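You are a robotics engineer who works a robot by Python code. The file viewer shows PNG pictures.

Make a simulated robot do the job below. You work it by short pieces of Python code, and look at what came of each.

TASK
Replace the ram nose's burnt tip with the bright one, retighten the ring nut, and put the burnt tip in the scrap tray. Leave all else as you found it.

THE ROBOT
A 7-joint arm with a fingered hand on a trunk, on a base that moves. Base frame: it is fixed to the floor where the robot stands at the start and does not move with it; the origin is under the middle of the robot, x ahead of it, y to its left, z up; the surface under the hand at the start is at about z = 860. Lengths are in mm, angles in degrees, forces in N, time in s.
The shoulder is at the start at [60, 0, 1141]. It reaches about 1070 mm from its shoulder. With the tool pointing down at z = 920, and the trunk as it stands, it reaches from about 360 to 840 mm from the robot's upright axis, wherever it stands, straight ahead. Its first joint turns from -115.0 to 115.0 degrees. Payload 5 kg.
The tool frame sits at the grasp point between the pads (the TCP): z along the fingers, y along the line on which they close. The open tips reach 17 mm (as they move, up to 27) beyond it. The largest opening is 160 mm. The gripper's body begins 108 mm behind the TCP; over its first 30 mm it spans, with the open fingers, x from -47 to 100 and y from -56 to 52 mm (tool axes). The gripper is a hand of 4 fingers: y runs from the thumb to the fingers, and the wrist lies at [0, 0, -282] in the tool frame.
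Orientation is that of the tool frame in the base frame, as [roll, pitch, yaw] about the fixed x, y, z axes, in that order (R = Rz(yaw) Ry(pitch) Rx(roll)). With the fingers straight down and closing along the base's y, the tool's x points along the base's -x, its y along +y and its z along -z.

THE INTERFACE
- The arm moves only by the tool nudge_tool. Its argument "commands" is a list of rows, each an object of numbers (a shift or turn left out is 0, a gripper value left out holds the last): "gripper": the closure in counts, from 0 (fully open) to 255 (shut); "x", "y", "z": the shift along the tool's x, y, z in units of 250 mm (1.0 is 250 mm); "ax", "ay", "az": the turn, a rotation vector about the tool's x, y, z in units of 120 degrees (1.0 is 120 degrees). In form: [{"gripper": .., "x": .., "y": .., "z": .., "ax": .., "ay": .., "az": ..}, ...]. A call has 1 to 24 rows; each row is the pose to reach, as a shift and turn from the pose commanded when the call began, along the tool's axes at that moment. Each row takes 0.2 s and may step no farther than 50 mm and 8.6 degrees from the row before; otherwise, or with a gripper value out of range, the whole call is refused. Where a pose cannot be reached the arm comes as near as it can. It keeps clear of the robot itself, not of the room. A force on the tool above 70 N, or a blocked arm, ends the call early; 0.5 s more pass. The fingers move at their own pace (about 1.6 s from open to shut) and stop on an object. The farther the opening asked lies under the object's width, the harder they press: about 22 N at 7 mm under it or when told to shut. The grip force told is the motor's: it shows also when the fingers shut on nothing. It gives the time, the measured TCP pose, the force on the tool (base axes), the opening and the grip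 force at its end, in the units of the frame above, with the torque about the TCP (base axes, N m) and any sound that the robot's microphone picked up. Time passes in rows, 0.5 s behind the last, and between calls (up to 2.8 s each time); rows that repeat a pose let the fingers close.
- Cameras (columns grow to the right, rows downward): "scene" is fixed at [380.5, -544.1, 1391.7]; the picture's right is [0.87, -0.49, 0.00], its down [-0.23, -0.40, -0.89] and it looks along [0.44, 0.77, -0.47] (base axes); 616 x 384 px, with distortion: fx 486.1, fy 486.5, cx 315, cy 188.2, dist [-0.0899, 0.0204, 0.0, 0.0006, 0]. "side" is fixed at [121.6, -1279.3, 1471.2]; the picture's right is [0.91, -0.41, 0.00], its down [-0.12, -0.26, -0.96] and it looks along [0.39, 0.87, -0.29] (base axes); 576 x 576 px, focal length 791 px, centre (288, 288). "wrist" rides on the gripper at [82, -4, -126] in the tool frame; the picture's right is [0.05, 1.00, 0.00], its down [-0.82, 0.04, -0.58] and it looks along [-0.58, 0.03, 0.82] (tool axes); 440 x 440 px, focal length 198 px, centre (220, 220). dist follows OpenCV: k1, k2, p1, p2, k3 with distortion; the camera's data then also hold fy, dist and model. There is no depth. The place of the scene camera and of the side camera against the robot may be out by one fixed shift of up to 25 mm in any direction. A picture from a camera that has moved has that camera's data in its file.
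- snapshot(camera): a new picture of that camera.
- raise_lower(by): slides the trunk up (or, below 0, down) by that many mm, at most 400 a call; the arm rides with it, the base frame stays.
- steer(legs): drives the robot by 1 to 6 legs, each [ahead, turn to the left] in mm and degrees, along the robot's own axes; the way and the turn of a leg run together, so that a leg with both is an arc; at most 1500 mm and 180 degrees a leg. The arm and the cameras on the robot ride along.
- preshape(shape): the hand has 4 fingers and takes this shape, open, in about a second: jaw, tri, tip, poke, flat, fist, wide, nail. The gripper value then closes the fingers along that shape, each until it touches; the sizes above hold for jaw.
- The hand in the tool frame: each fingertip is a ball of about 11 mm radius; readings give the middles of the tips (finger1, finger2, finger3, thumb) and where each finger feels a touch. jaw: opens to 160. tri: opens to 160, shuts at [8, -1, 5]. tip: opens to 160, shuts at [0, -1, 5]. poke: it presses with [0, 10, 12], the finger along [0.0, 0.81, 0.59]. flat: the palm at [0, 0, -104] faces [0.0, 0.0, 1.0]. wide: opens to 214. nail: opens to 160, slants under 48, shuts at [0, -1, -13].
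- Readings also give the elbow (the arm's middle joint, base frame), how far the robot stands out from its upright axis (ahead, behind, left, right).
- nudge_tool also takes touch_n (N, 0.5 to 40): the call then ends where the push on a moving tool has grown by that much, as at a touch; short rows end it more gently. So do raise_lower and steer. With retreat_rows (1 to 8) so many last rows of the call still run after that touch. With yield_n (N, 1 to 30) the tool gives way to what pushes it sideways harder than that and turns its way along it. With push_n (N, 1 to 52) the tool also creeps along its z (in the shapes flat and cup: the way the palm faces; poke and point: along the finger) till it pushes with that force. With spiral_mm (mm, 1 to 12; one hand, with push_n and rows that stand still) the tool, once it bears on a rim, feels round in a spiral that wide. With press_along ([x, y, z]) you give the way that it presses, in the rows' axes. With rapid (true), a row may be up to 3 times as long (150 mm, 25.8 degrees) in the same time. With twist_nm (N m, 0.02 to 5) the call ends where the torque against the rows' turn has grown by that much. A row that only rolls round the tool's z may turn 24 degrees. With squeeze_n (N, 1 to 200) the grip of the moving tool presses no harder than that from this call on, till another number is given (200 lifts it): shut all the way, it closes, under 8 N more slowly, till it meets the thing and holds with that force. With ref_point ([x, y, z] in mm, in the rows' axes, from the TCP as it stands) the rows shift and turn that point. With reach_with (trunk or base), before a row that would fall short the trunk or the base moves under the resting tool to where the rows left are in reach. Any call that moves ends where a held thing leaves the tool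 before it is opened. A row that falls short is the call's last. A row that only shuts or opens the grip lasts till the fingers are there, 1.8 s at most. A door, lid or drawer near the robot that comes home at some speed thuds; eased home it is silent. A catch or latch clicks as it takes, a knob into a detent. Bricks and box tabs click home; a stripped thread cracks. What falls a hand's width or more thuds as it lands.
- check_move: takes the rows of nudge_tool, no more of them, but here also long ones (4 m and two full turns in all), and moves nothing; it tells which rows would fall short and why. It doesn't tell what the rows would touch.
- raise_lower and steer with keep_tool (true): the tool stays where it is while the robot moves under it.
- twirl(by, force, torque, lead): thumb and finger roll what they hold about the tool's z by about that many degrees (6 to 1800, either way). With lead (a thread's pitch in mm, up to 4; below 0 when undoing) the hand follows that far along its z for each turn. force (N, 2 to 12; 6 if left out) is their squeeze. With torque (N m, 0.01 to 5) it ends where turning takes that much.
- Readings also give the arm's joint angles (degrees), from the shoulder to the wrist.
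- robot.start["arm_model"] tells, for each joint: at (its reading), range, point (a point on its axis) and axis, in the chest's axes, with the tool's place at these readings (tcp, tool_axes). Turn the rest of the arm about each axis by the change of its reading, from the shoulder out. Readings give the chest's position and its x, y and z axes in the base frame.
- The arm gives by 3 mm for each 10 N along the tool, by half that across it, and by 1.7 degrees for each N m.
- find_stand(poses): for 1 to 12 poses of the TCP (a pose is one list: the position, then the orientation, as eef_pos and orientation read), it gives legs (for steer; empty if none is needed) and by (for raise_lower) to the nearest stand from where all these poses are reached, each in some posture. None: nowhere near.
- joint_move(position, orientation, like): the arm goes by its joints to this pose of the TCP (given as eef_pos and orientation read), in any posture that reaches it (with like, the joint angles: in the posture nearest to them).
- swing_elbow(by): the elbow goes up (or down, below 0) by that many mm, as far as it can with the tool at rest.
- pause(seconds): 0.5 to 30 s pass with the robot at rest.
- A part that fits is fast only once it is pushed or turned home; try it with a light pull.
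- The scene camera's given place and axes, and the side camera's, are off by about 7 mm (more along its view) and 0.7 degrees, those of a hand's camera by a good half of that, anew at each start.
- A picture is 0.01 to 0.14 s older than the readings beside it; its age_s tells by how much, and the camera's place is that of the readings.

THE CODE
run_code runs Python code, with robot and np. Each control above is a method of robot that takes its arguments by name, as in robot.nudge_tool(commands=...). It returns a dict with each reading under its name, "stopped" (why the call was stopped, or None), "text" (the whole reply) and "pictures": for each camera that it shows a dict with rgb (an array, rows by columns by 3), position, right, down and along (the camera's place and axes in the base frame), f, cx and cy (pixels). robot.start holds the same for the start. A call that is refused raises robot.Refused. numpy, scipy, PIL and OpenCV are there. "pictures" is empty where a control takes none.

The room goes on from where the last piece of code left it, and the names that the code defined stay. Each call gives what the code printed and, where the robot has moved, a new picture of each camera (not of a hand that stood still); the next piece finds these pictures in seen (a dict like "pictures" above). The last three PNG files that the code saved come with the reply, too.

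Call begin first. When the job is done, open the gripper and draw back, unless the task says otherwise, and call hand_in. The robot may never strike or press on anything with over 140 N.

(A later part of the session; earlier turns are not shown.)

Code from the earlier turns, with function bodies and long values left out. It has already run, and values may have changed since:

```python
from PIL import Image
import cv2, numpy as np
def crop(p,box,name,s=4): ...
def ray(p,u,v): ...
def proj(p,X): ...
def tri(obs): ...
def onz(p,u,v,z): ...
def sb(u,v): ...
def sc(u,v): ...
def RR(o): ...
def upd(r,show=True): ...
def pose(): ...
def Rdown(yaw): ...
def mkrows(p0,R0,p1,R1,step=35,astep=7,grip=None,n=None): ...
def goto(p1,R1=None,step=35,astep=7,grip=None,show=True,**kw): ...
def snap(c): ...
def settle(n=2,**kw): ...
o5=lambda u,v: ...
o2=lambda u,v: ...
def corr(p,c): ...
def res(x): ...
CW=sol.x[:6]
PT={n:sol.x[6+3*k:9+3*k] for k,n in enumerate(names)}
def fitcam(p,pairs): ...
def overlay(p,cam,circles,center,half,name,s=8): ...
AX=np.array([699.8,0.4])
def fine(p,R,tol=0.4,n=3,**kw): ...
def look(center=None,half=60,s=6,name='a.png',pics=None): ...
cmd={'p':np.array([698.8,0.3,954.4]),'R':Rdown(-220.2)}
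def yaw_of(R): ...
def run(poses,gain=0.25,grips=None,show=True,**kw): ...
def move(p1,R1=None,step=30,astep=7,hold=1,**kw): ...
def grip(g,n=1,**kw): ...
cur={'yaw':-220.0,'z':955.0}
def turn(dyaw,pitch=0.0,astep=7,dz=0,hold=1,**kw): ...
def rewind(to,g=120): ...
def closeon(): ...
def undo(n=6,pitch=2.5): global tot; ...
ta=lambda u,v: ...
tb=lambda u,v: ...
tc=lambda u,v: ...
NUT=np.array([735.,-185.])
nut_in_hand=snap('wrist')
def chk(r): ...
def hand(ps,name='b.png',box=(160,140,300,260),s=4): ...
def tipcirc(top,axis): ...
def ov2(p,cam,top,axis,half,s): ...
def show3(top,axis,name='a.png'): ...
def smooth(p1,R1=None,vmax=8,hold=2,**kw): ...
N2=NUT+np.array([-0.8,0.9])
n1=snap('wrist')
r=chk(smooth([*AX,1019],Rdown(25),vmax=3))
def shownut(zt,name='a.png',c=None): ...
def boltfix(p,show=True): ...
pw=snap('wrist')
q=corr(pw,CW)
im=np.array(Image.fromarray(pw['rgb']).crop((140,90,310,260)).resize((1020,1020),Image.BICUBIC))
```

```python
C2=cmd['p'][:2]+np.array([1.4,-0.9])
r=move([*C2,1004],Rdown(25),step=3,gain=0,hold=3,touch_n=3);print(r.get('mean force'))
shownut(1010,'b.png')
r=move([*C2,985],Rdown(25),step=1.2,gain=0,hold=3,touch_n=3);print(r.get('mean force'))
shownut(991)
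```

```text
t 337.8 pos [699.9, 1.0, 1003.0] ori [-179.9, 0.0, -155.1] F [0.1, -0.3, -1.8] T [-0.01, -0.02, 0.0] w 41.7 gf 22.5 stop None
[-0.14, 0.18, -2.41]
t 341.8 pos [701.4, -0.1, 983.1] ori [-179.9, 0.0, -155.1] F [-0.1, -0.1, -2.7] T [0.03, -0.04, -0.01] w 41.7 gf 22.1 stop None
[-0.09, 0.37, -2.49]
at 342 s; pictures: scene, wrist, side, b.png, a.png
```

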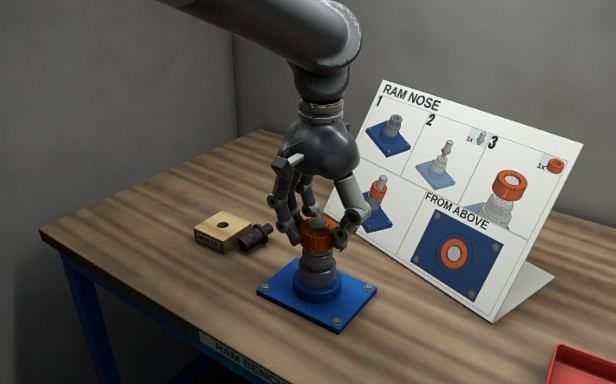

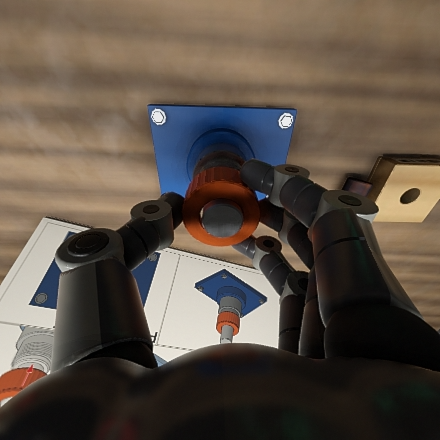

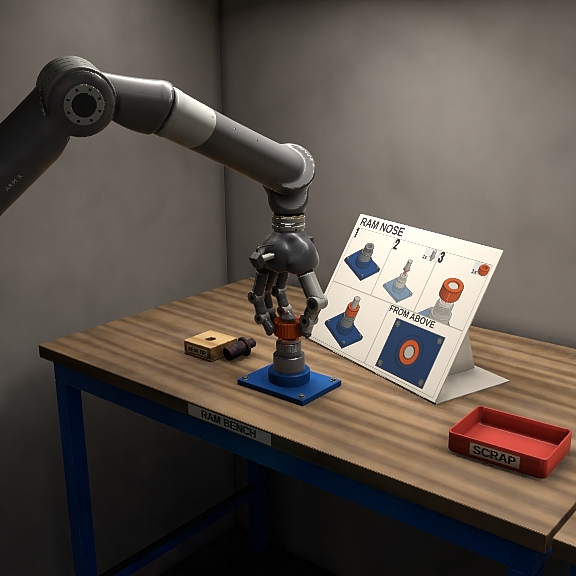

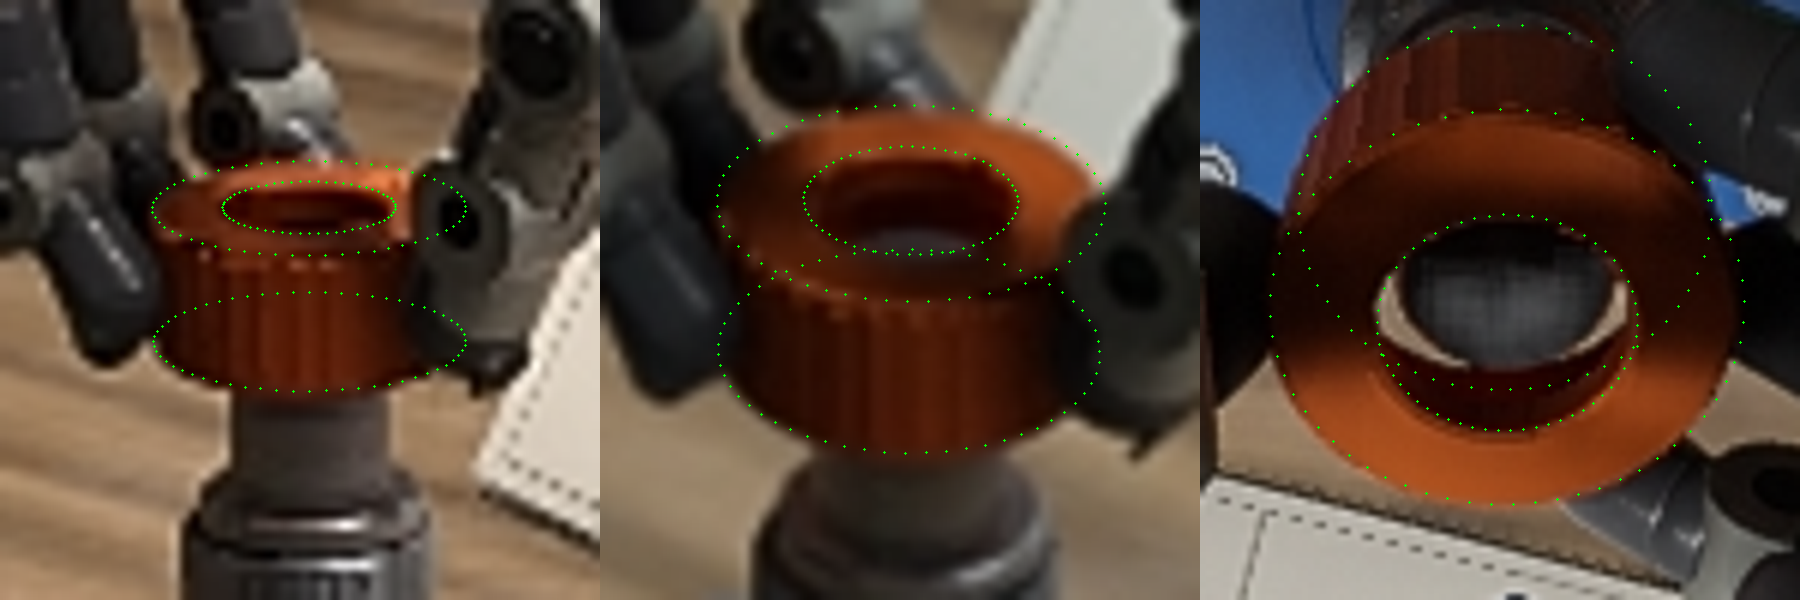

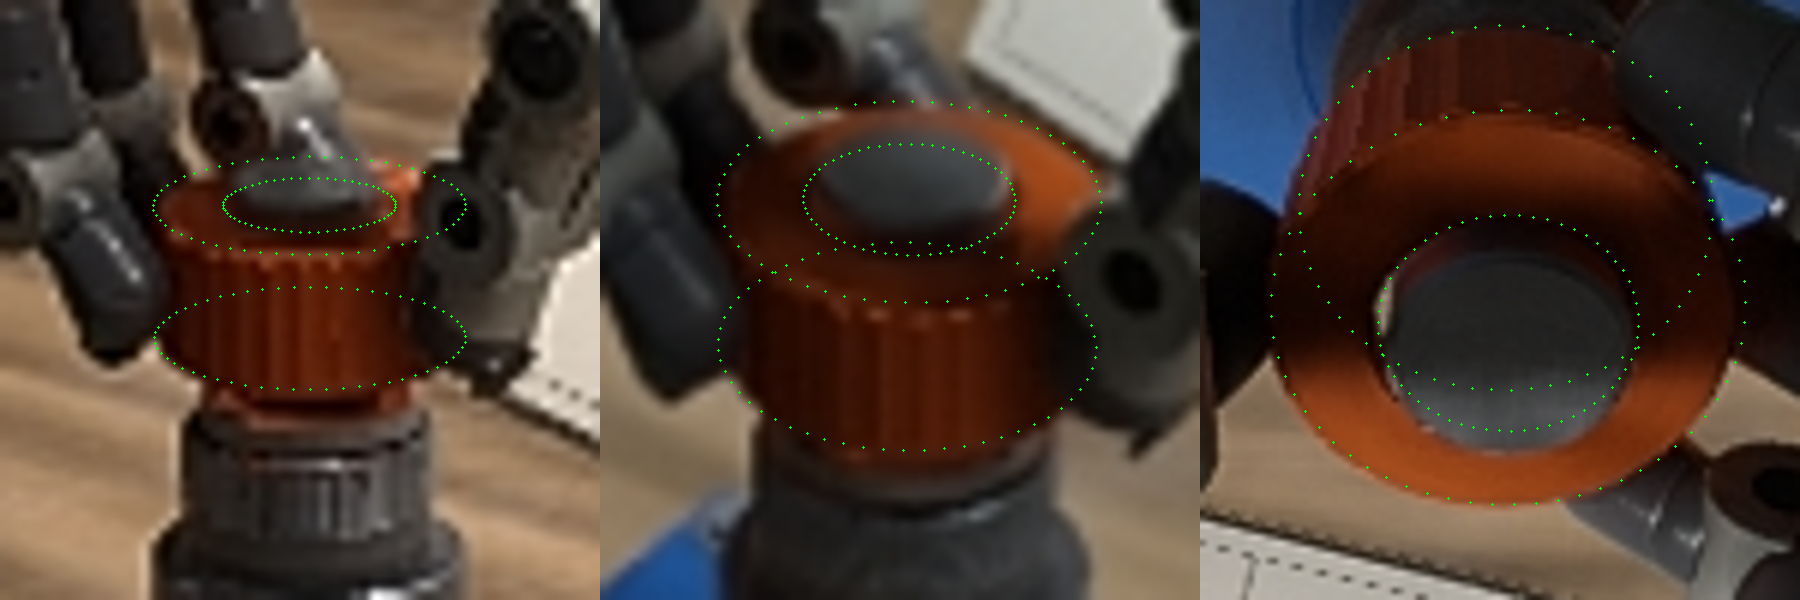

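```python
C2=C2+np.array([-0.3,0.6])
r=move([*C2,970],Rdown(25),step=1.5,gain=0,hold=3,touch_n=3);print(r.get('mean force'))
if not r['stopped']:
    for z in np.arange(969,958,-1.0):
        r=move([*C2,z],Rdown(25),step=1,gain=0,hold=3);print(z,r.get('mean force'))
        if r['mean force'][2]>1.5: break
shownut(970.5)
```

```text
t 344.8 pos [701.1, 0.4, 968.6] ori [-179.9, 0.0, -155.1] F [-0.4, 0.8, -2.7] T [0.02, -0.02, 0.02] w 41.7 gf 21.9 stop None
[-0.28, -0.31, -2.04]
t 345.7 pos [701.0, -0.7, 969.5] ori [-179.9, 0.0, -155.1] F [0.3, 0.2, -2.6] T [-0.01, -0.04, -0.03] w 41.7 gf 22.6 stop None
969.0 [0.12, 0.4, -2.18]
t 346.6 pos [702.4, -0.1, 966.8] ori [180.0, 0.0, -155.1] F [-1.0, -0.4, -1.1] T [0.04, 0.03, 0.01] w 41.7 gf 22.0 stop None
968.0 [-0.18, 0.55, -1.52]
t 347.5 pos [701.6, -0.5, 967.6] ori [-179.9, 0.0, -155.1] F [1.1, 0.0, -2.1] T [0.02, -0.02, -0.02] w 41.7 gf 21.5 stop None
967.0 [-0.18, 0.13, -2.28]
t 348.4 pos [700.7, -0.8, 965.4] ori [180.0, 0.0, -154.9] F [1.0, 1.5, -2.3] T [-0.01, -0.01, -0.01] w 41.7 gf 21.8 stop None
966.0 [0.87, 1.22, -2.37]
t 349.3 pos [701.2, 0.3, 964.0] ori [179.9, 0.1, -155.0] F [0.5, 2.0, -2.4] T [0.1, 0.01, -0.01] w 41.7 gf 22.2 stop None
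965.0 [0.43, 2.05, -2.59]
t 350.2 pos [701.2, 0.2, 963.9] ori [179.9, 0.1, -155.0] F [0.8, 2.0, -0.3] T [0.1, -0.03, 0.0] w 41.7 gf 22.3 stop None
964.0 [0.95, 2.15, -0.21]
t 351.1 pos [701.2, 0.2, 963.9] ori [179.9, 0.1, -155.0] F [0.6, 3.0, 0.2] T [0.1, 0.02, -0.01] w 41.7 gf 21.8 stop None
963.0 [1.01, 3.07, -0.55]
t 352.0 pos [701.2, 0.3, 963.8] ori [180.0, 0.2, -155.0] F [0.8, 2.6, 1.1] T [0.12, 0.02, -0.01] w 41.5 gf 22.2 stop None
962.0 [0.85, 2.54, 1.4]
t 352.9 pos [701.2, 0.3, 963.6] ori [180.0, 0.2, -155.0] F [0.1, 2.0, 2.6] T [0.06, 0.0, 0.01] w 41.5 gf 22.1 stop None
961.0 [0.71, 2.25, 2.98]
at 353 s; pictures: scene, wrist, side, a.png
```

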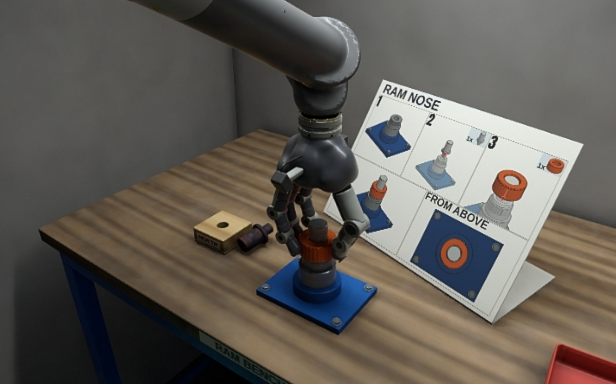

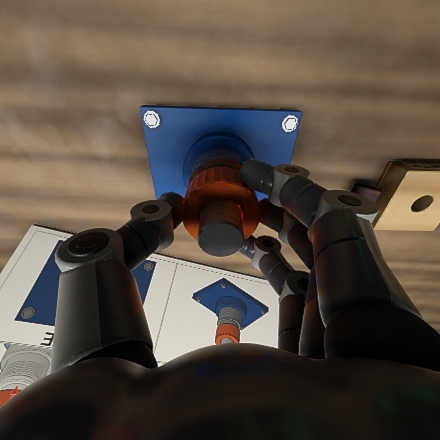

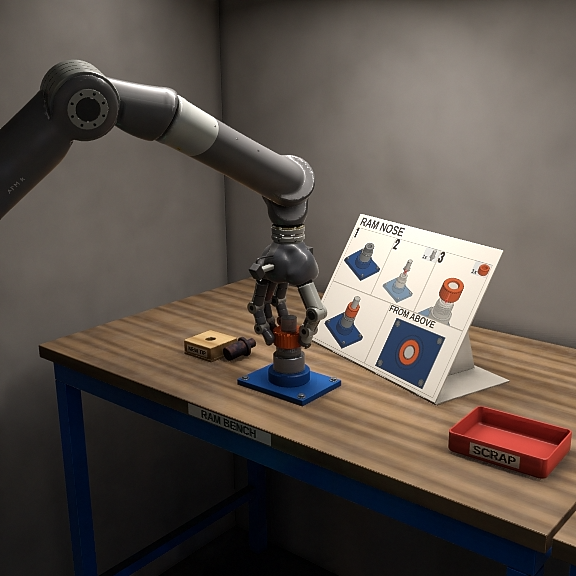

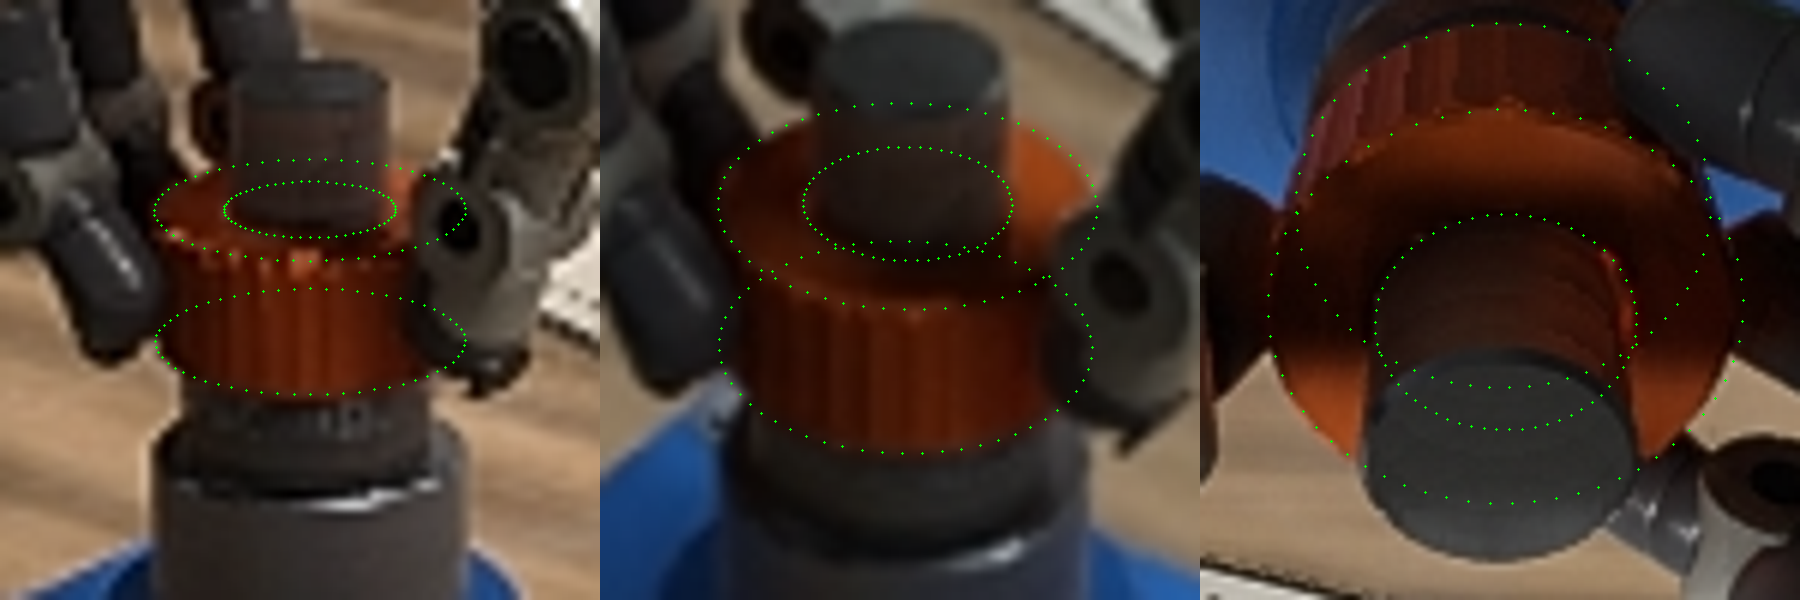

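```python
AXc=C2+np.array([0.0,0.5])
def turn(dyaw,pitch=0.0,astep=7,dz=0,hold=1,**kw):
    y0,z0=cur['yaw'],cur['z'];n=max(1,int(np.ceil(abs(dyaw)/astep)))
    ps=[(np.array([*AXc,z0+(pitch*dyaw/360+dz)*i/n]),Rdown(y0+dyaw*i/n)) for i in range(1,n+1)]
    ps+=[ps[-1]]*hold
    assert len(ps)<=24
    r=run(ps,gain=0,**kw)
    if r['stopped']:
        ym=yaw_of(pose()[1]);cur['yaw']=y0+dyaw/2+((ym-y0-dyaw/2+180)%360-180);cur['z']=z0+pitch*(cur['yaw']-y0)/360
        cmd['p']=np.array([*AXc,cur['z']]);cmd['R']=Rdown(cur['yaw'])
    else:
        cur['yaw']=y0+dyaw;cur['z']=ps[-1][0][2]
    return r
cur.update(yaw=25.0,z=961.0)
r=turn(20,astep=5,hold=3);print(r.get('mean force'))
tin=0
def doup(n,d=45,lim=0.35,astep=6):
    global tin
    for i in range(n):
        y0=cur['yaw']
        r=turn(-d,pitch=2,hold=3,astep=astep,twist_nm=lim); tin+=y0-cur['yaw']
        print('   ',round(tin),cur,r.get('mean force'),r['joint angles'][-1],[l for l in r['text'].split('\n') if 'sound' in l or 'hear' in l])
        if r['stopped'] or abs(r['wrist_torque'][2])>lim or np.linalg.norm(r['contact_force'])>14: break
    return r
r=doup(6)
shownut(969)
```

```text
t 354.4 pos [702.4, 3.3, 963.2] ori [180.0, 0.3, -135.9] F [4.2, 5.1, 2.0] T [0.01, 0.06, -0.58] w 41.7 gf 22.3 stop None
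[4.78, 4.01, 1.81]
t 356.7 pos [702.5, 0.6, 962.5] ori [179.9, 0.5, -180.0] F [5.3, 0.7, 2.8] T [0.09, -0.08, 0.01] w 41.5 gf 22.6 stop None
    45 {'yaw': 0.0, 'z': np.float64(960.75)} [5.31, 0.72, 2.67] -102.8 []
t 359.0 pos [703.2, -1.8, 961.9] ori [179.8, 0.2, 135.0] F [4.7, -2.1, 1.0] T [0.01, -0.11, 0.01] w 41.5 gf 22.2 stop None
    90 {'yaw': -45.0, 'z': np.float64(960.5)} [4.5, -3.0, 0.37] -62.0 []
t 361.3 pos [700.2, -2.5, 962.6] ori [179.9, 0.3, 89.9] F [-0.5, -4.6, 0.9] T [-0.09, 0.0, 0.04] w 41.5 gf 21.8 stop None
    135 {'yaw': -90.0, 'z': np.float64(960.25)} [-1.16, -4.82, 0.87] -21.6 []
t 363.6 pos [698.1, -1.6, 962.4] ori [-179.8, 0.0, 45.2] F [-6.7, -2.9, 4.0] T [-0.08, 0.07, 0.07] w 41.5 gf 21.4 stop None
    180 {'yaw': -135.0, 'z': np.float64(960.0)} [-5.95, -2.85, 3.5] 17.6 []
t 365.9 pos [697.7, 0.1, 961.3] ori [180.0, 0.2, 0.1] F [-9.1, -0.9, 2.5] T [-0.04, 0.06, 0.04] w 42.0 gf 22.0 stop None
    225 {'yaw': -180.0, 'z': np.float64(959.75)} [-8.73, -1.64, 3.31] 57.0 []
t 368.2 pos [698.4, 1.3, 961.2] ori [-180.0, 0.0, -45.1] F [-6.4, 1.7, 2.0] T [0.06, 0.07, 0.02] w 41.9 gf 21.9 stop None
    270 {'yaw': -225.0, 'z': np.float64(959.5)} [-6.15, 1.6, 2.03] 96.0 []
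at 368 s; pictures: scene, wrist, side, a.png
```

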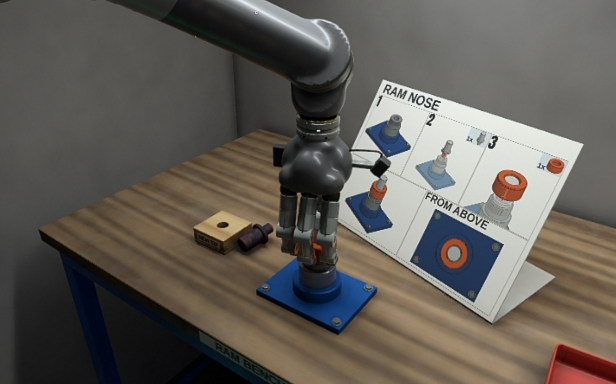

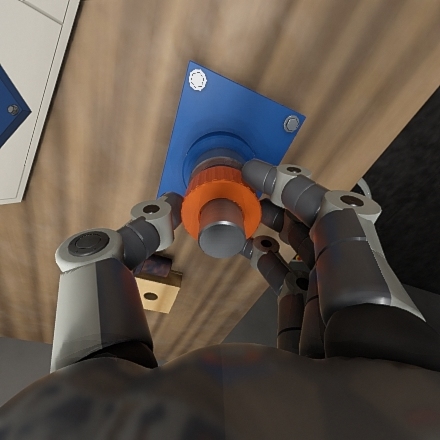

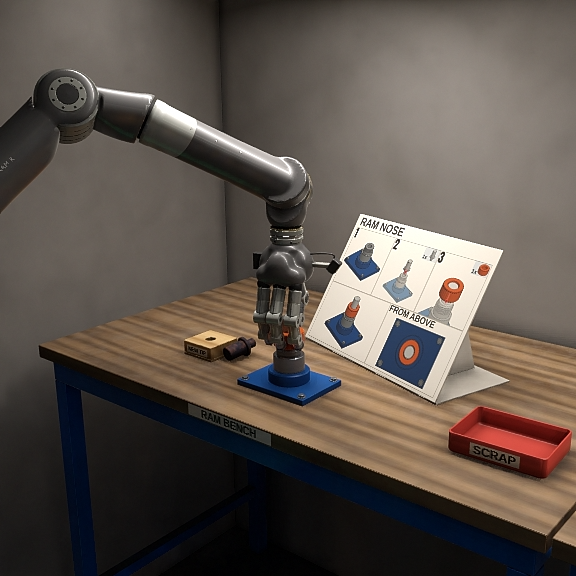

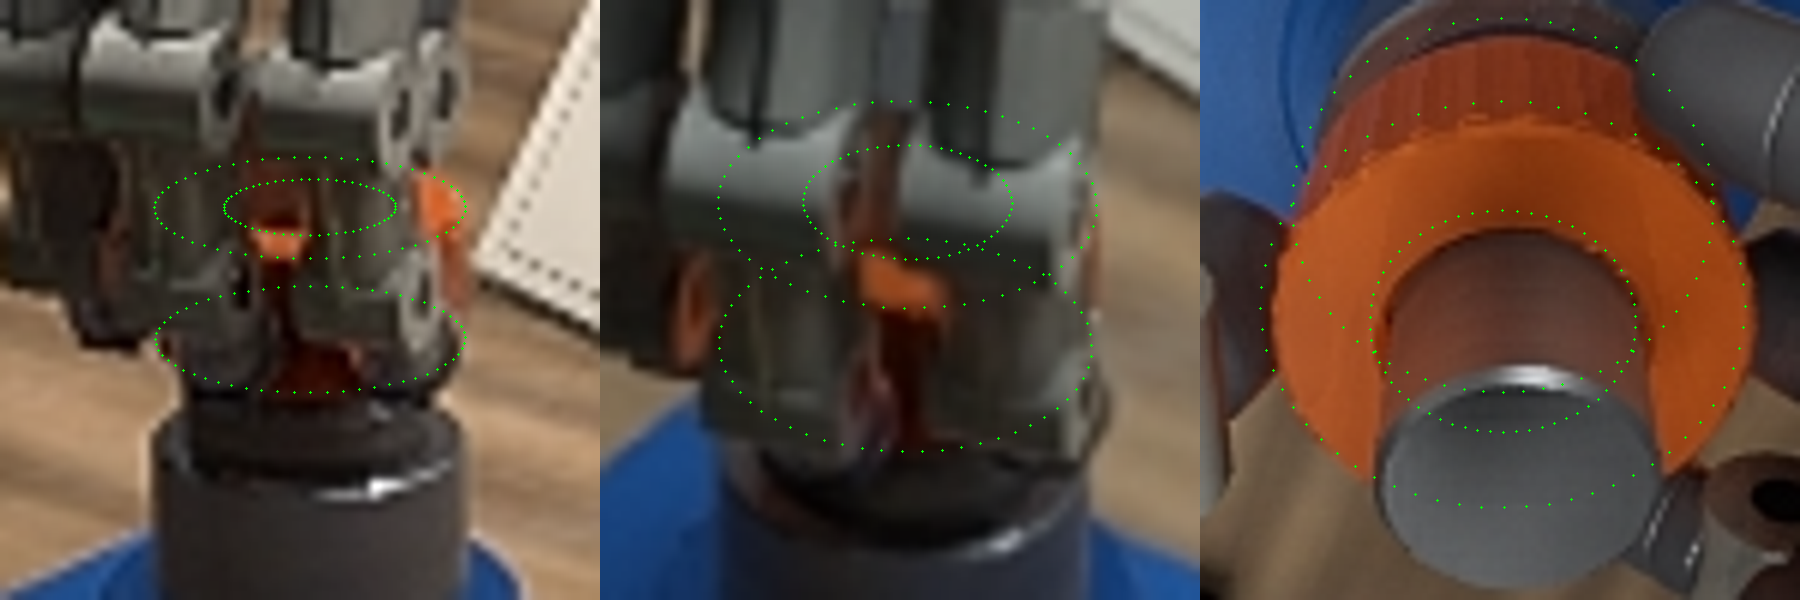

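```python
r=turn(0,dz=5,hold=3);print(r.get('mean force'))
r=turn(0,dz=-3,hold=3);print(r.get('mean force'))
upd(robot.nudge_tool(commands=[{'gripper':120}]*3))
print(cmd['p'])
rewind(45)
print(cmd['p'])
shownut(969)
```

```text
t 369.1 pos [698.4, 1.2, 961.7] ori [179.9, 0.1, -45.1] F [-4.2, 1.4, -7.7] T [0.06, 0.06, 0.02] w 41.9 gf 22.0 stop None
[-4.34, 2.18, -8.01]
t 370.0 pos [698.4, 1.2, 961.5] ori [-180.0, 0.1, -45.1] F [-5.0, 2.6, -3.0] T [0.06, 0.06, 0.0] w 42.1 gf 22.3 stop None
[-4.51, 2.64, -2.59]
t 372.2 pos [698.3, 1.4, 961.3] ori [-180.0, 0.1, -45.1] F [0.4, -1.3, -0.4] T [-0.04, 0.01, -0.02] w 84.3 gf 0.1 stop None
[700.6   0.5 961.5]
t 372.7 pos [698.3, 1.4, 961.3] ori [-180.0, 0.1, -45.1] F [-0.2, 0.5, -1.5] T [-0.04, -0.01, -0.03] w 84.3 gf 0.0 stop None
t 376.6 pos [700.8, 0.4, 961.2] ori [179.6, 0.0, 90.1] F [-0.3, 0.6, -0.3] T [0.0, -0.04, 0.01] w 84.3 gf 0.2 stop None
t 380.5 pos [700.8, -0.6, 961.2] ori [-179.8, 0.2, -134.9] F [0.0, -0.9, 0.3] T [0.03, 0.02, -0.02] w 84.3 gf 0.0 stop None
[15.1, 42.6, 23.3, 80.3, -37.6, 71.2, -143.4]
[700.6   0.5 961.5]
at 381 s; pictures: scene, wrist, side, a.png
```

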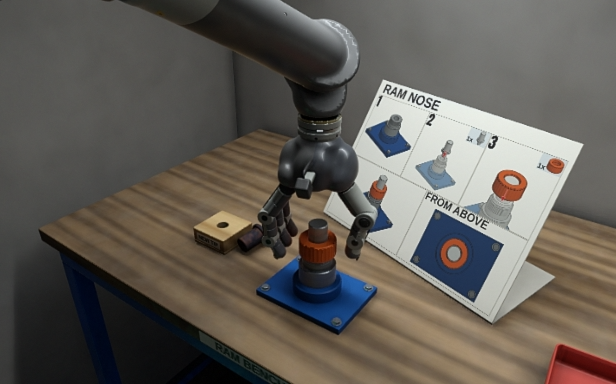

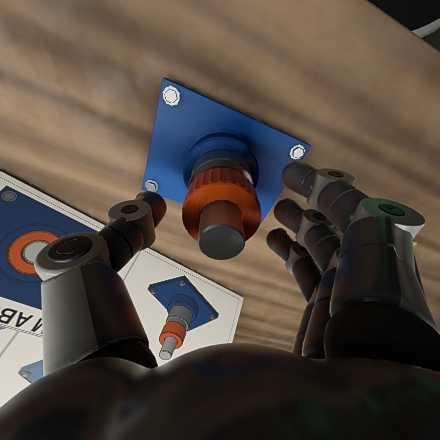

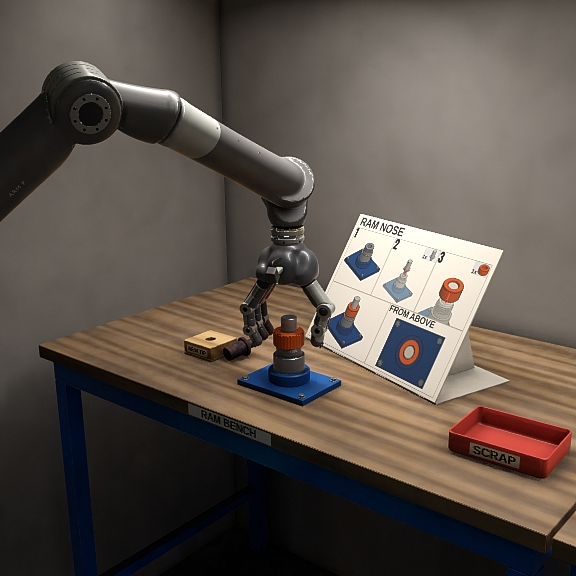

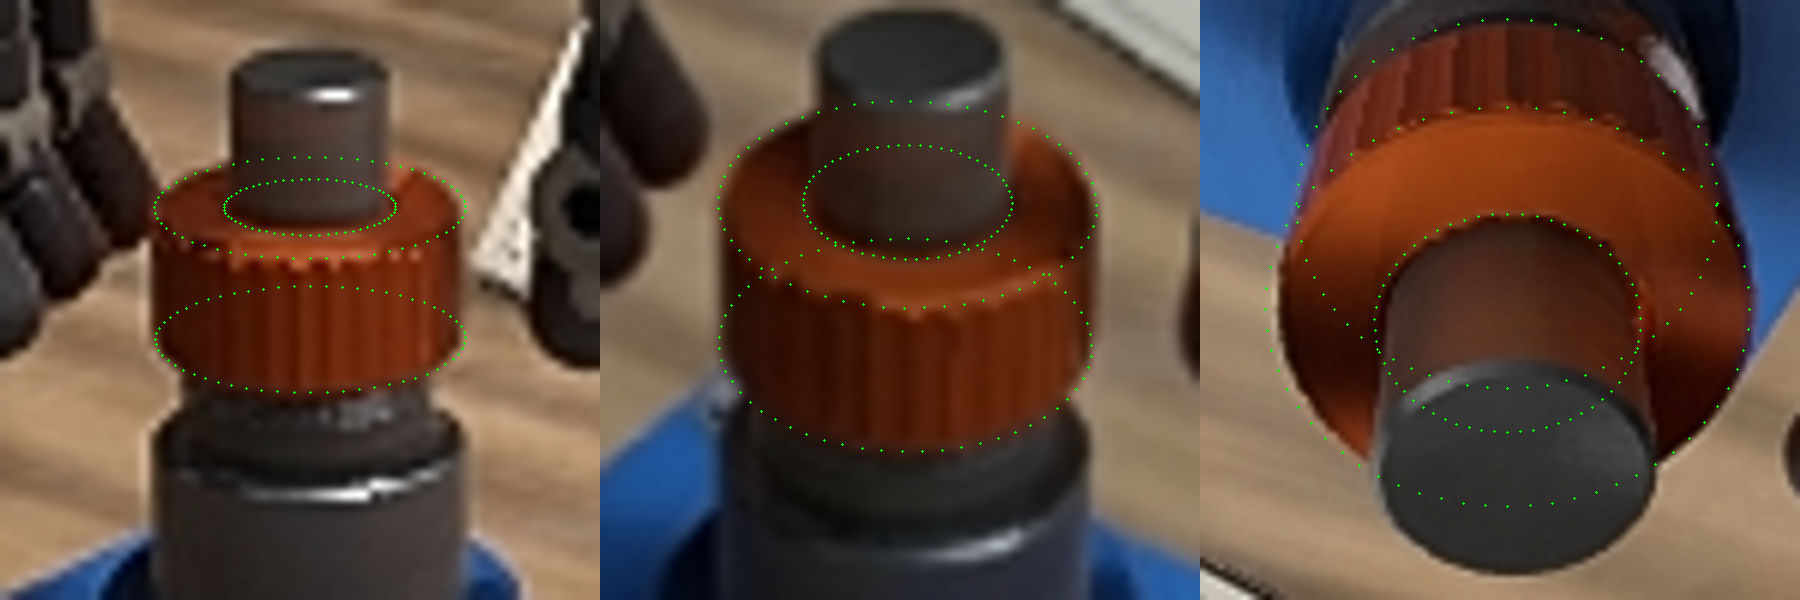

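```python
AXc=np.array([700.2,0.4])
turn(0,hold=2)
closeon()
r=doup(6)
if not r['stopped']:
    rewind(45)
    closeon()
    r=doup(6)
shownut(966)
```

```text
t 381.2 pos [699.3, -0.5, 963.0] ori [-179.9, 0.2, -135.0] F [-0.1, -0.3, -0.2] T [-0.02, -0.01, -0.03] w 84.3 gf 0.1 stop None
t 383.5 pos [699.2, -0.4, 963.0] ori [-179.9, 0.2, -135.1] F [-0.8, 1.2, 0.0] T [0.0, 0.04, 0.0] w 46.2 gf 0.0 stop None
t 384.5 pos [699.3, -0.6, 962.6] ori [-180.0, 0.2, -134.9] F [0.0, -0.1, 0.8] T [0.04, 0.07, 0.06] w 42.0 gf 21.8 stop None
t 385.2 pos [699.3, -0.6, 962.6] ori [-180.0, 0.2, -134.9] F [-0.8, -0.1, 0.3] T [0.05, 0.08, 0.05] w 42.0 gf 22.1 stop None
[-0.51, -0.49, 0.25] [[29.4, 20.8, 6.2], [-0.6, 35.8, 6.6], [-29.9, 19.9, 5.7], [0.3, -38.8, 3.4]] [[23.2, 15.5, 5.9], [-0.2, 28.8, 6.6], [-23.8, 14.6, 5.7], [0.8, -29.0, 4.4]]
t 387.5 pos [700.6, 0.7, 960.2] ori [179.7, 0.3, -179.8] F [1.2, 0.1, 0.6] T [0.03, -0.03, 0.03] w 42.1 gf 21.9 stop None
    315 {'yaw': 0.0, 'z': np.float64(961.25)} [0.41, 0.38, 0.59] -102.3 []
t 389.8 pos [701.0, 0.4, 960.0] ori [179.5, 0.1, 135.2] F [0.3, -0.3, -0.3] T [0.0, -0.01, 0.02] w 41.8 gf 22.0 stop None
    360 {'yaw': -45.0, 'z': np.float64(961.0)} [0.09, -0.22, 0.27] -61.8 []
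t 392.1 pos [699.7, 0.7, 961.3] ori [179.6, 0.1, 90.2] F [1.8, -2.8, -0.6] T [0.03, -0.03, 0.06] w 41.6 gf 21.7 stop None
    405 {'yaw': -90.0, 'z': np.float64(960.75)} [2.35, -1.91, -0.05] -21.3 []
t 394.4 pos [699.6, 0.5, 961.0] ori [179.7, 0.1, 45.2] F [-1.2, -1.9, 0.9] T [-0.04, -0.03, 0.05] w 41.4 gf 22.3 stop None
    450 {'yaw': -135.0, 'z': np.float64(960.5)} [-1.52, -2.56, 0.97] 18.6 []
t 396.7 pos [699.2, 0.6, 960.8] ori [179.8, 0.0, 0.1] F [-2.5, -2.6, 1.0] T [-0.06, -0.01, 0.05] w 41.6 gf 22.0 stop None
    495 {'yaw': -180.0, 'z': np.float64(960.25)} [-2.03, -2.63, 0.95] 57.8 []
t 399.0 pos [698.0, -1.1, 959.7] ori [179.7, -0.2, -45.0] F [-2.2, -2.7, 0.7] T [-0.08, 0.05, 0.07] w 41.6 gf 22.1 stop None
    540 {'yaw': -225.0, 'z': np.float64(960.0)} [-1.3, -2.63, 0.4] 96.4 []
t 400.6 pos [700.1, 1.4, 959.9] ori [-179.9, 0.0, -44.9] F [0.6, -0.1, -0.2] T [0.02, -0.01, 0.0] w 85.1 gf 0.1 stop None
t 404.5 pos [699.2, 0.3, 961.4] ori [179.9, 0.0, 90.1] F [-0.3, -0.7, 0.4] T [0.0, -0.01, 0.01] w 85.1 gf 0.1 stop None
t 408.4 pos [700.6, 0.0, 960.8] ori [-180.0, 0.1, -134.8] F [-1.0, -0.2, 0.1] T [0.01, 0.0, 0.02] w 85.1 gf 0.1 stop None
[15.5, 42.8, 23.9, 80.2, -38.1, 71.5, -143.3]
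t 410.7 pos [700.4, 0.5, 961.0] ori [179.9, 0.1, -135.0] F [-1.2, 0.8, 0.6] T [0.01, 0.01, -0.04] w 44.8 gf 3.2 stop None
t 411.7 pos [700.8, 0.1, 960.4] ori [179.9, 0.1, -134.8] F [0.6, -0.4, 0.0] T [0.04, 0.04, 0.05] w 42.5 gf 22.1 stop None
t 412.4 pos [700.8, 0.1, 960.4] ori [179.9, 0.1, -134.8] F [-0.1, -0.6, 0.2] T [0.04, 0.03, 0.02] w 42.5 gf 21.8 stop None
[0.18, -0.43, -0.33] [[30.1, 21.8, 5.6], [-0.8, 37.3, 6.0], [-29.7, 20.8, 6.2], [-0.2, -38.4, 3.8]] [[23.6, 16.6, 6.0], [0.4, 28.9, 5.3], [-24.1, 14.3, 6.2], [-0.8, -28.9, 4.1]]
t 414.7 pos [700.9, -0.2, 960.3] ori [179.8, 0.0, -179.7] F [-0.9, -1.0, 0.3] T [0.02, 0.02, 0.04] w 42.5 gf 21.6 stop None
    585 {'yaw': 0.0, 'z': np.float64(959.75)} [-1.12, -0.53, 0.07] -102.4 []
t 417.0 pos [700.3, -0.2, 959.6] ori [179.9, 0.2, 135.0] F [-1.5, -1.7, 0.0] T [-0.07, -0.01, 0.07] w 42.1 gf 21.8 stop None
    630 {'yaw': -45.0, 'z': np.float64(959.5)} [-1.84, -2.0, 0.09] -61.1 []
t 419.3 pos [700.1, -0.4, 959.4] ori [179.9, 0.3, 90.1] F [-2.0, -1.9, 0.1] T [-0.03, 0.01, 0.04] w 42.0 gf 21.9 stop None
    675 {'yaw': -90.0, 'z': np.float64(959.25)} [-2.18, -2.57, 0.02] -20.8 []
t 421.6 pos [700.7, -0.6, 959.7] ori [179.8, -0.2, 44.8] F [-2.4, -2.3, 0.3] T [-0.08, 0.05, 0.06] w 42.0 gf 21.7 stop None
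    720 {'yaw': -135.0, 'z': np.float64(959.0)} [-2.58, -1.78, 0.27] 19.2 []
t 423.9 pos [700.5, -0.3, 959.7] ori [179.8, -0.1, 0.2] F [-0.7, 0.2, 0.5] T [-0.07, 0.0, 0.02] w 41.8 gf 22.3 stop None
    765 {'yaw': -180.0, 'z': np.float64(958.75)} [-0.99, -0.19, -0.05] 58.1 []
t 426.2 pos [699.1, 0.7, 958.9] ori [-180.0, 0.0, -45.0] F [-3.5, 1.2, 0.1] T [-0.08, 0.1, 0.04] w 42.0 gf 21.9 stop None
    810 {'yaw': -225.0, 'z': np.float64(958.5)} [-3.45, 0.39, -0.05] 96.8 []
at 426 s; pictures: scene, wrist, side, a.png
```

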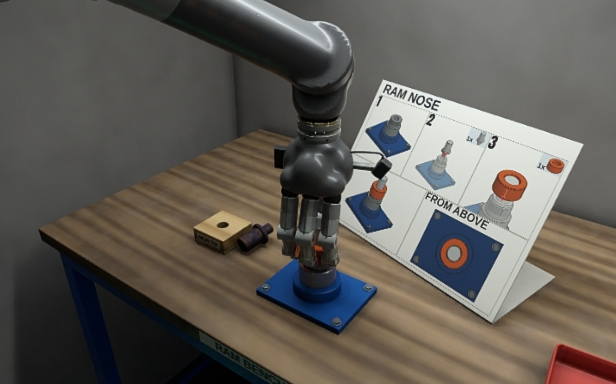

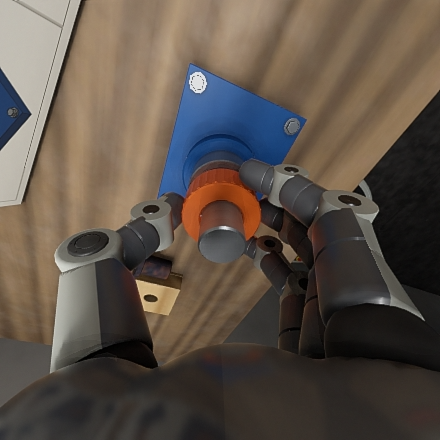

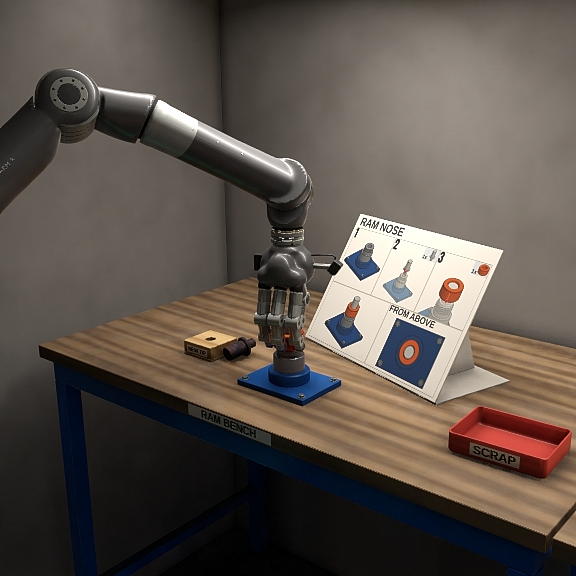

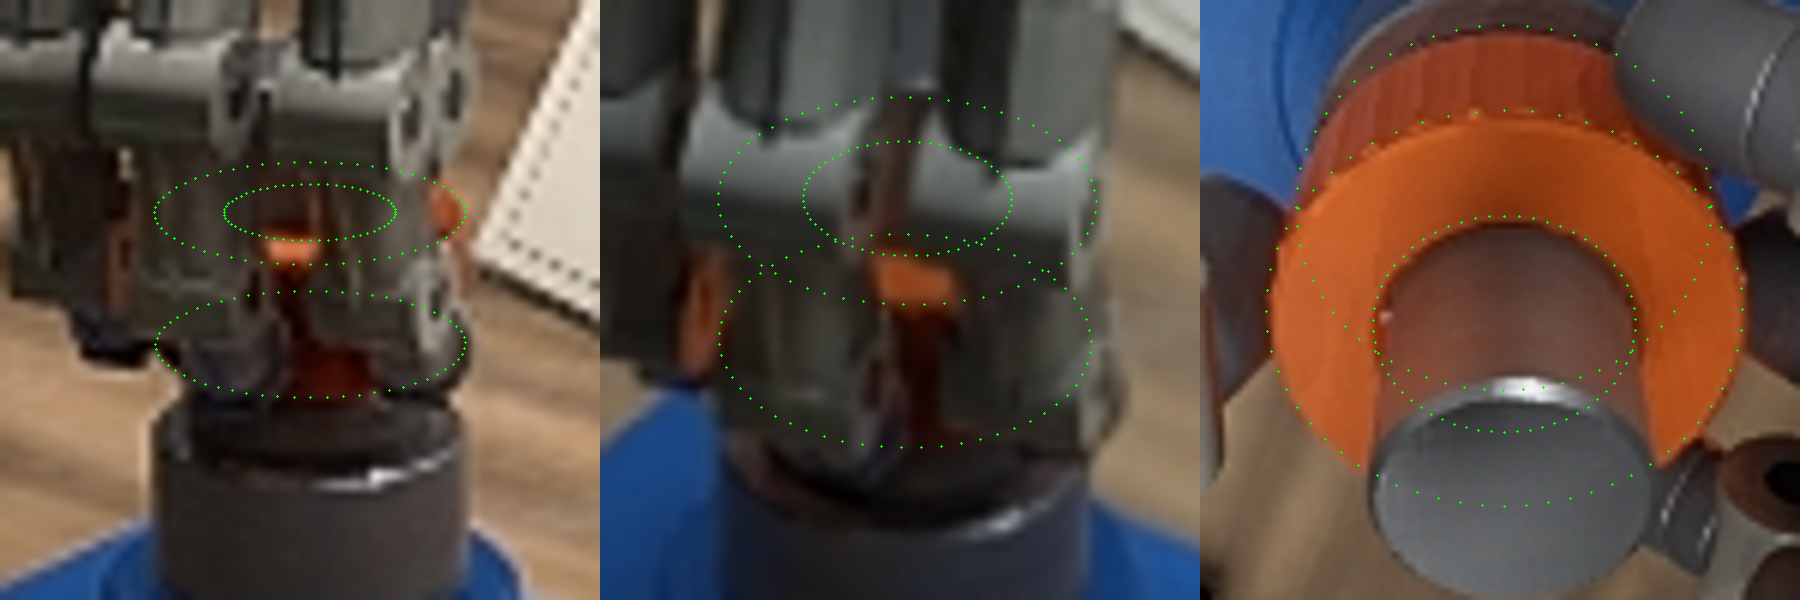

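```python
AXc=np.array([699.9,0.1])
for k in range(2):
    rewind(45)
    closeon()
    r=doup(6,astep=6 if k==0 else 4)
    if r['stopped'] or abs(r['wrist_torque'][2])>.3: break
shownut(963)
```

```text
t 427.8 pos [701.0, -0.2, 958.8] ori [-179.7, -0.1, -45.0] F [-0.2, -0.1, 0.0] T [0.01, 0.0, 0.01] w 85.3 gf 0.0 stop None
t 431.7 pos [700.2, -0.4, 960.1] ori [179.7, -0.1, 90.1] F [-0.7, 0.6, -1.0] T [0.01, 0.01, -0.05] w 85.3 gf 0.1 stop None
t 435.9 pos [699.9, 0.1, 960.1] ori [-180.0, 0.1, -134.9] F [-0.6, 0.5, 0.7] T [-0.01, -0.03, -0.01] w 85.3 gf 0.2 stop None
[15.7, 42.9, 24.3, 80.3, -38.5, 71.5, -142.9]
t 438.2 pos [698.6, 0.0, 960.0] ori [179.9, -0.1, -135.0] F [-1.5, 1.5, 0.0] T [0.01, 0.01, 0.02] w 43.4 gf 11.4 stop None
t 439.1 pos [699.4, 0.2, 958.7] ori [179.9, 0.0, -134.8] F [0.6, 0.7, 0.1] T [0.03, 0.03, 0.04] w 41.6 gf 22.0 stop None
t 439.8 pos [699.4, 0.2, 958.7] ori [179.9, 0.0, -134.8] F [-0.9, 0.2, -1.0] T [0.04, 0.0, 0.01] w 41.6 gf 21.9 stop None
[0.19, 0.1, 0.1] [[29.6, 20.2, 6.0], [0.7, 35.5, 6.0], [-30.4, 21.1, 6.0], [0.0, -39.0, 4.1]] [[23.6, 16.0, 6.1], [-0.1, 28.5, 6.9], [-24.2, 15.6, 6.1], [-0.2, -28.7, 4.1]]
t 442.1 pos [699.6, 0.4, 958.4] ori [179.7, 0.1, -179.8] F [0.4, -0.4, 1.4] T [0.02, 0.03, 0.02] w 41.6 gf 22.1 stop None
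    855 {'yaw': 0.0, 'z': np.float64(958.25)} [-0.7, -0.32, -0.08] -102.0 []
t 444.4 pos [699.9, 0.4, 958.2] ori [179.7, -0.1, 135.1] F [-1.1, 0.4, 1.0] T [0.04, -0.05, 0.02] w 41.4 gf 21.9 stop None
    900 {'yaw': -45.0, 'z': np.float64(958.0)} [0.1, 0.22, -0.18] -61.0 []
t 446.7 pos [700.6, 0.1, 957.3] ori [179.8, -0.2, 90.0] F [3.8, 3.1, -0.1] T [0.01, -0.11, 0.04] w 41.5 gf 21.9 stop None
    945 {'yaw': -90.0, 'z': np.float64(957.75)} [3.22, 1.96, -0.15] -20.6 []
t 449.0 pos [700.8, -0.2, 957.1] ori [179.8, -0.2, 45.4] F [0.6, 2.3, 0.3] T [-0.02, -0.01, 0.0] w 41.5 gf 22.1 stop None
    990 {'yaw': -135.0, 'z': np.float64(957.5)} [0.67, 1.29, 0.29] 18.9 []
t 451.3 pos [700.6, -0.2, 956.8] ori [179.8, -0.1, 0.1] F [2.6, -1.6, -0.1] T [-0.05, 0.0, 0.01] w 41.5 gf 22.2 stop None
    1035 {'yaw': -180.0, 'z': np.float64(957.25)} [1.65, -1.04, 0.21] 58.4 []
t 453.6 pos [700.8, 0.1, 957.6] ori [-179.9, -0.1, -45.0] F [-0.2, 0.5, -1.1] T [-0.07, 0.02, -0.03] w 41.8 gf 22.6 stop None
    1080 {'yaw': -225.0, 'z': np.float64(957.0)} [-0.65, -0.79, -0.24] 96.9 []
t 455.2 pos [700.8, 0.8, 957.8] ori [-179.8, -0.1, -45.1] F [-0.6, -0.2, 1.3] T [-0.01, -0.02, 0.0] w 85.5 gf 0.1 stop None
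t 459.1 pos [700.8, 0.4, 958.0] ori [179.7, 0.0, 90.1] F [-0.1, 0.2, -1.1] T [0.03, 0.0, 0.01] w 85.5 gf 0.1 stop None
t 463.0 pos [699.0, 0.6, 959.2] ori [-180.0, 0.3, -134.8] F [0.6, -0.4, 0.2] T [-0.04, -0.03, 0.02] w 85.5 gf 0.1 stop None
[16.0, 43.0, 24.7, 80.3, -38.6, 71.4, -142.8]
t 465.3 pos [698.8, 0.9, 959.2] ori [179.9, 0.2, -135.0] F [-0.5, 1.6, 0.1] T [0.01, 0.01, 0.01] w 44.6 gf 0.5 stop None
t 466.3 pos [700.0, 0.0, 957.6] ori [179.8, 0.2, -135.0] F [1.1, 0.4, -0.9] T [0.04, 0.04, 0.04] w 42.3 gf 22.0 stop None
t 467.0 pos [700.0, 0.0, 957.6] ori [179.8, 0.1, -135.0] F [0.8, 0.3, -0.3] T [0.06, 0.08, 0.01] w 42.2 gf 22.3 stop None
[0.27, 0.22, 0.04] [[29.8, 20.8, 6.4], [0.1, 36.6, 5.9], [-30.7, 20.5, 5.1], [0.1, -38.2, 4.3]] [[24.0, 16.8, 6.2], [0.2, 28.9, 6.2], [-23.6, 15.8, 5.5], [0.2, -29.3, 3.8]]
t 470.1 pos [699.9, -0.1, 957.2] ori [179.7, 0.1, -179.8] F [2.9, -1.2, 0.7] T [0.06, 0.0, 0.04] w 42.2 gf 22.1 stop None
    1125 {'yaw': 0.0, 'z': np.float64(956.75)} [2.86, -1.39, 0.64] -101.6 []
t 473.2 pos [699.8, -0.3, 957.1] ori [179.7, -0.2, 134.8] F [2.9, -1.6, -0.8] T [0.02, -0.05, 0.03] w 41.9 gf 21.9 stop None
    1170 {'yaw': -45.0, 'z': np.float64(956.5)} [2.94, -1.98, 0.13] -60.8 []
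t 476.3 pos [700.9, 0.3, 957.4] ori [179.6, -0.1, 90.1] F [-0.4, -0.3, 0.2] T [0.0, 0.0, 0.02] w 41.9 gf 21.8 stop None
    1215 {'yaw': -90.0, 'z': np.float64(956.25)} [0.16, -0.28, 0.15] -20.5 []
t 479.5 pos [700.8, 0.4, 957.1] ori [179.9, -0.2, 45.3] F [-2.5, -1.9, 0.4] T [-0.04, -0.02, 0.02] w 41.9 gf 21.9 stop None
    1260 {'yaw': -135.0, 'z': np.float64(956.0)} [-1.66, -1.35, 0.1] 19.1 []
t 482.6 pos [700.6, 0.6, 957.0] ori [180.0, -0.2, 0.0] F [-0.2, -1.3, 0.4] T [-0.13, 0.02, 0.02] w 41.9 gf 22.1 stop None
    1305 {'yaw': -180.0, 'z': np.float64(955.75)} [-0.58, -0.71, 0.54] 58.6 []
t 485.7 pos [699.5, -0.2, 955.3] ori [-180.0, 0.0, -44.7] F [-0.2, -1.4, 0.3] T [-0.1, 0.11, -0.01] w 41.9 gf 21.9 stop None
    1350 {'yaw': -225.0, 'z': np.float64(955.5)} [-0.6, -0.19, 0.21] 96.7 []
at 486 s; pictures: scene, wrist, side, a.png
```

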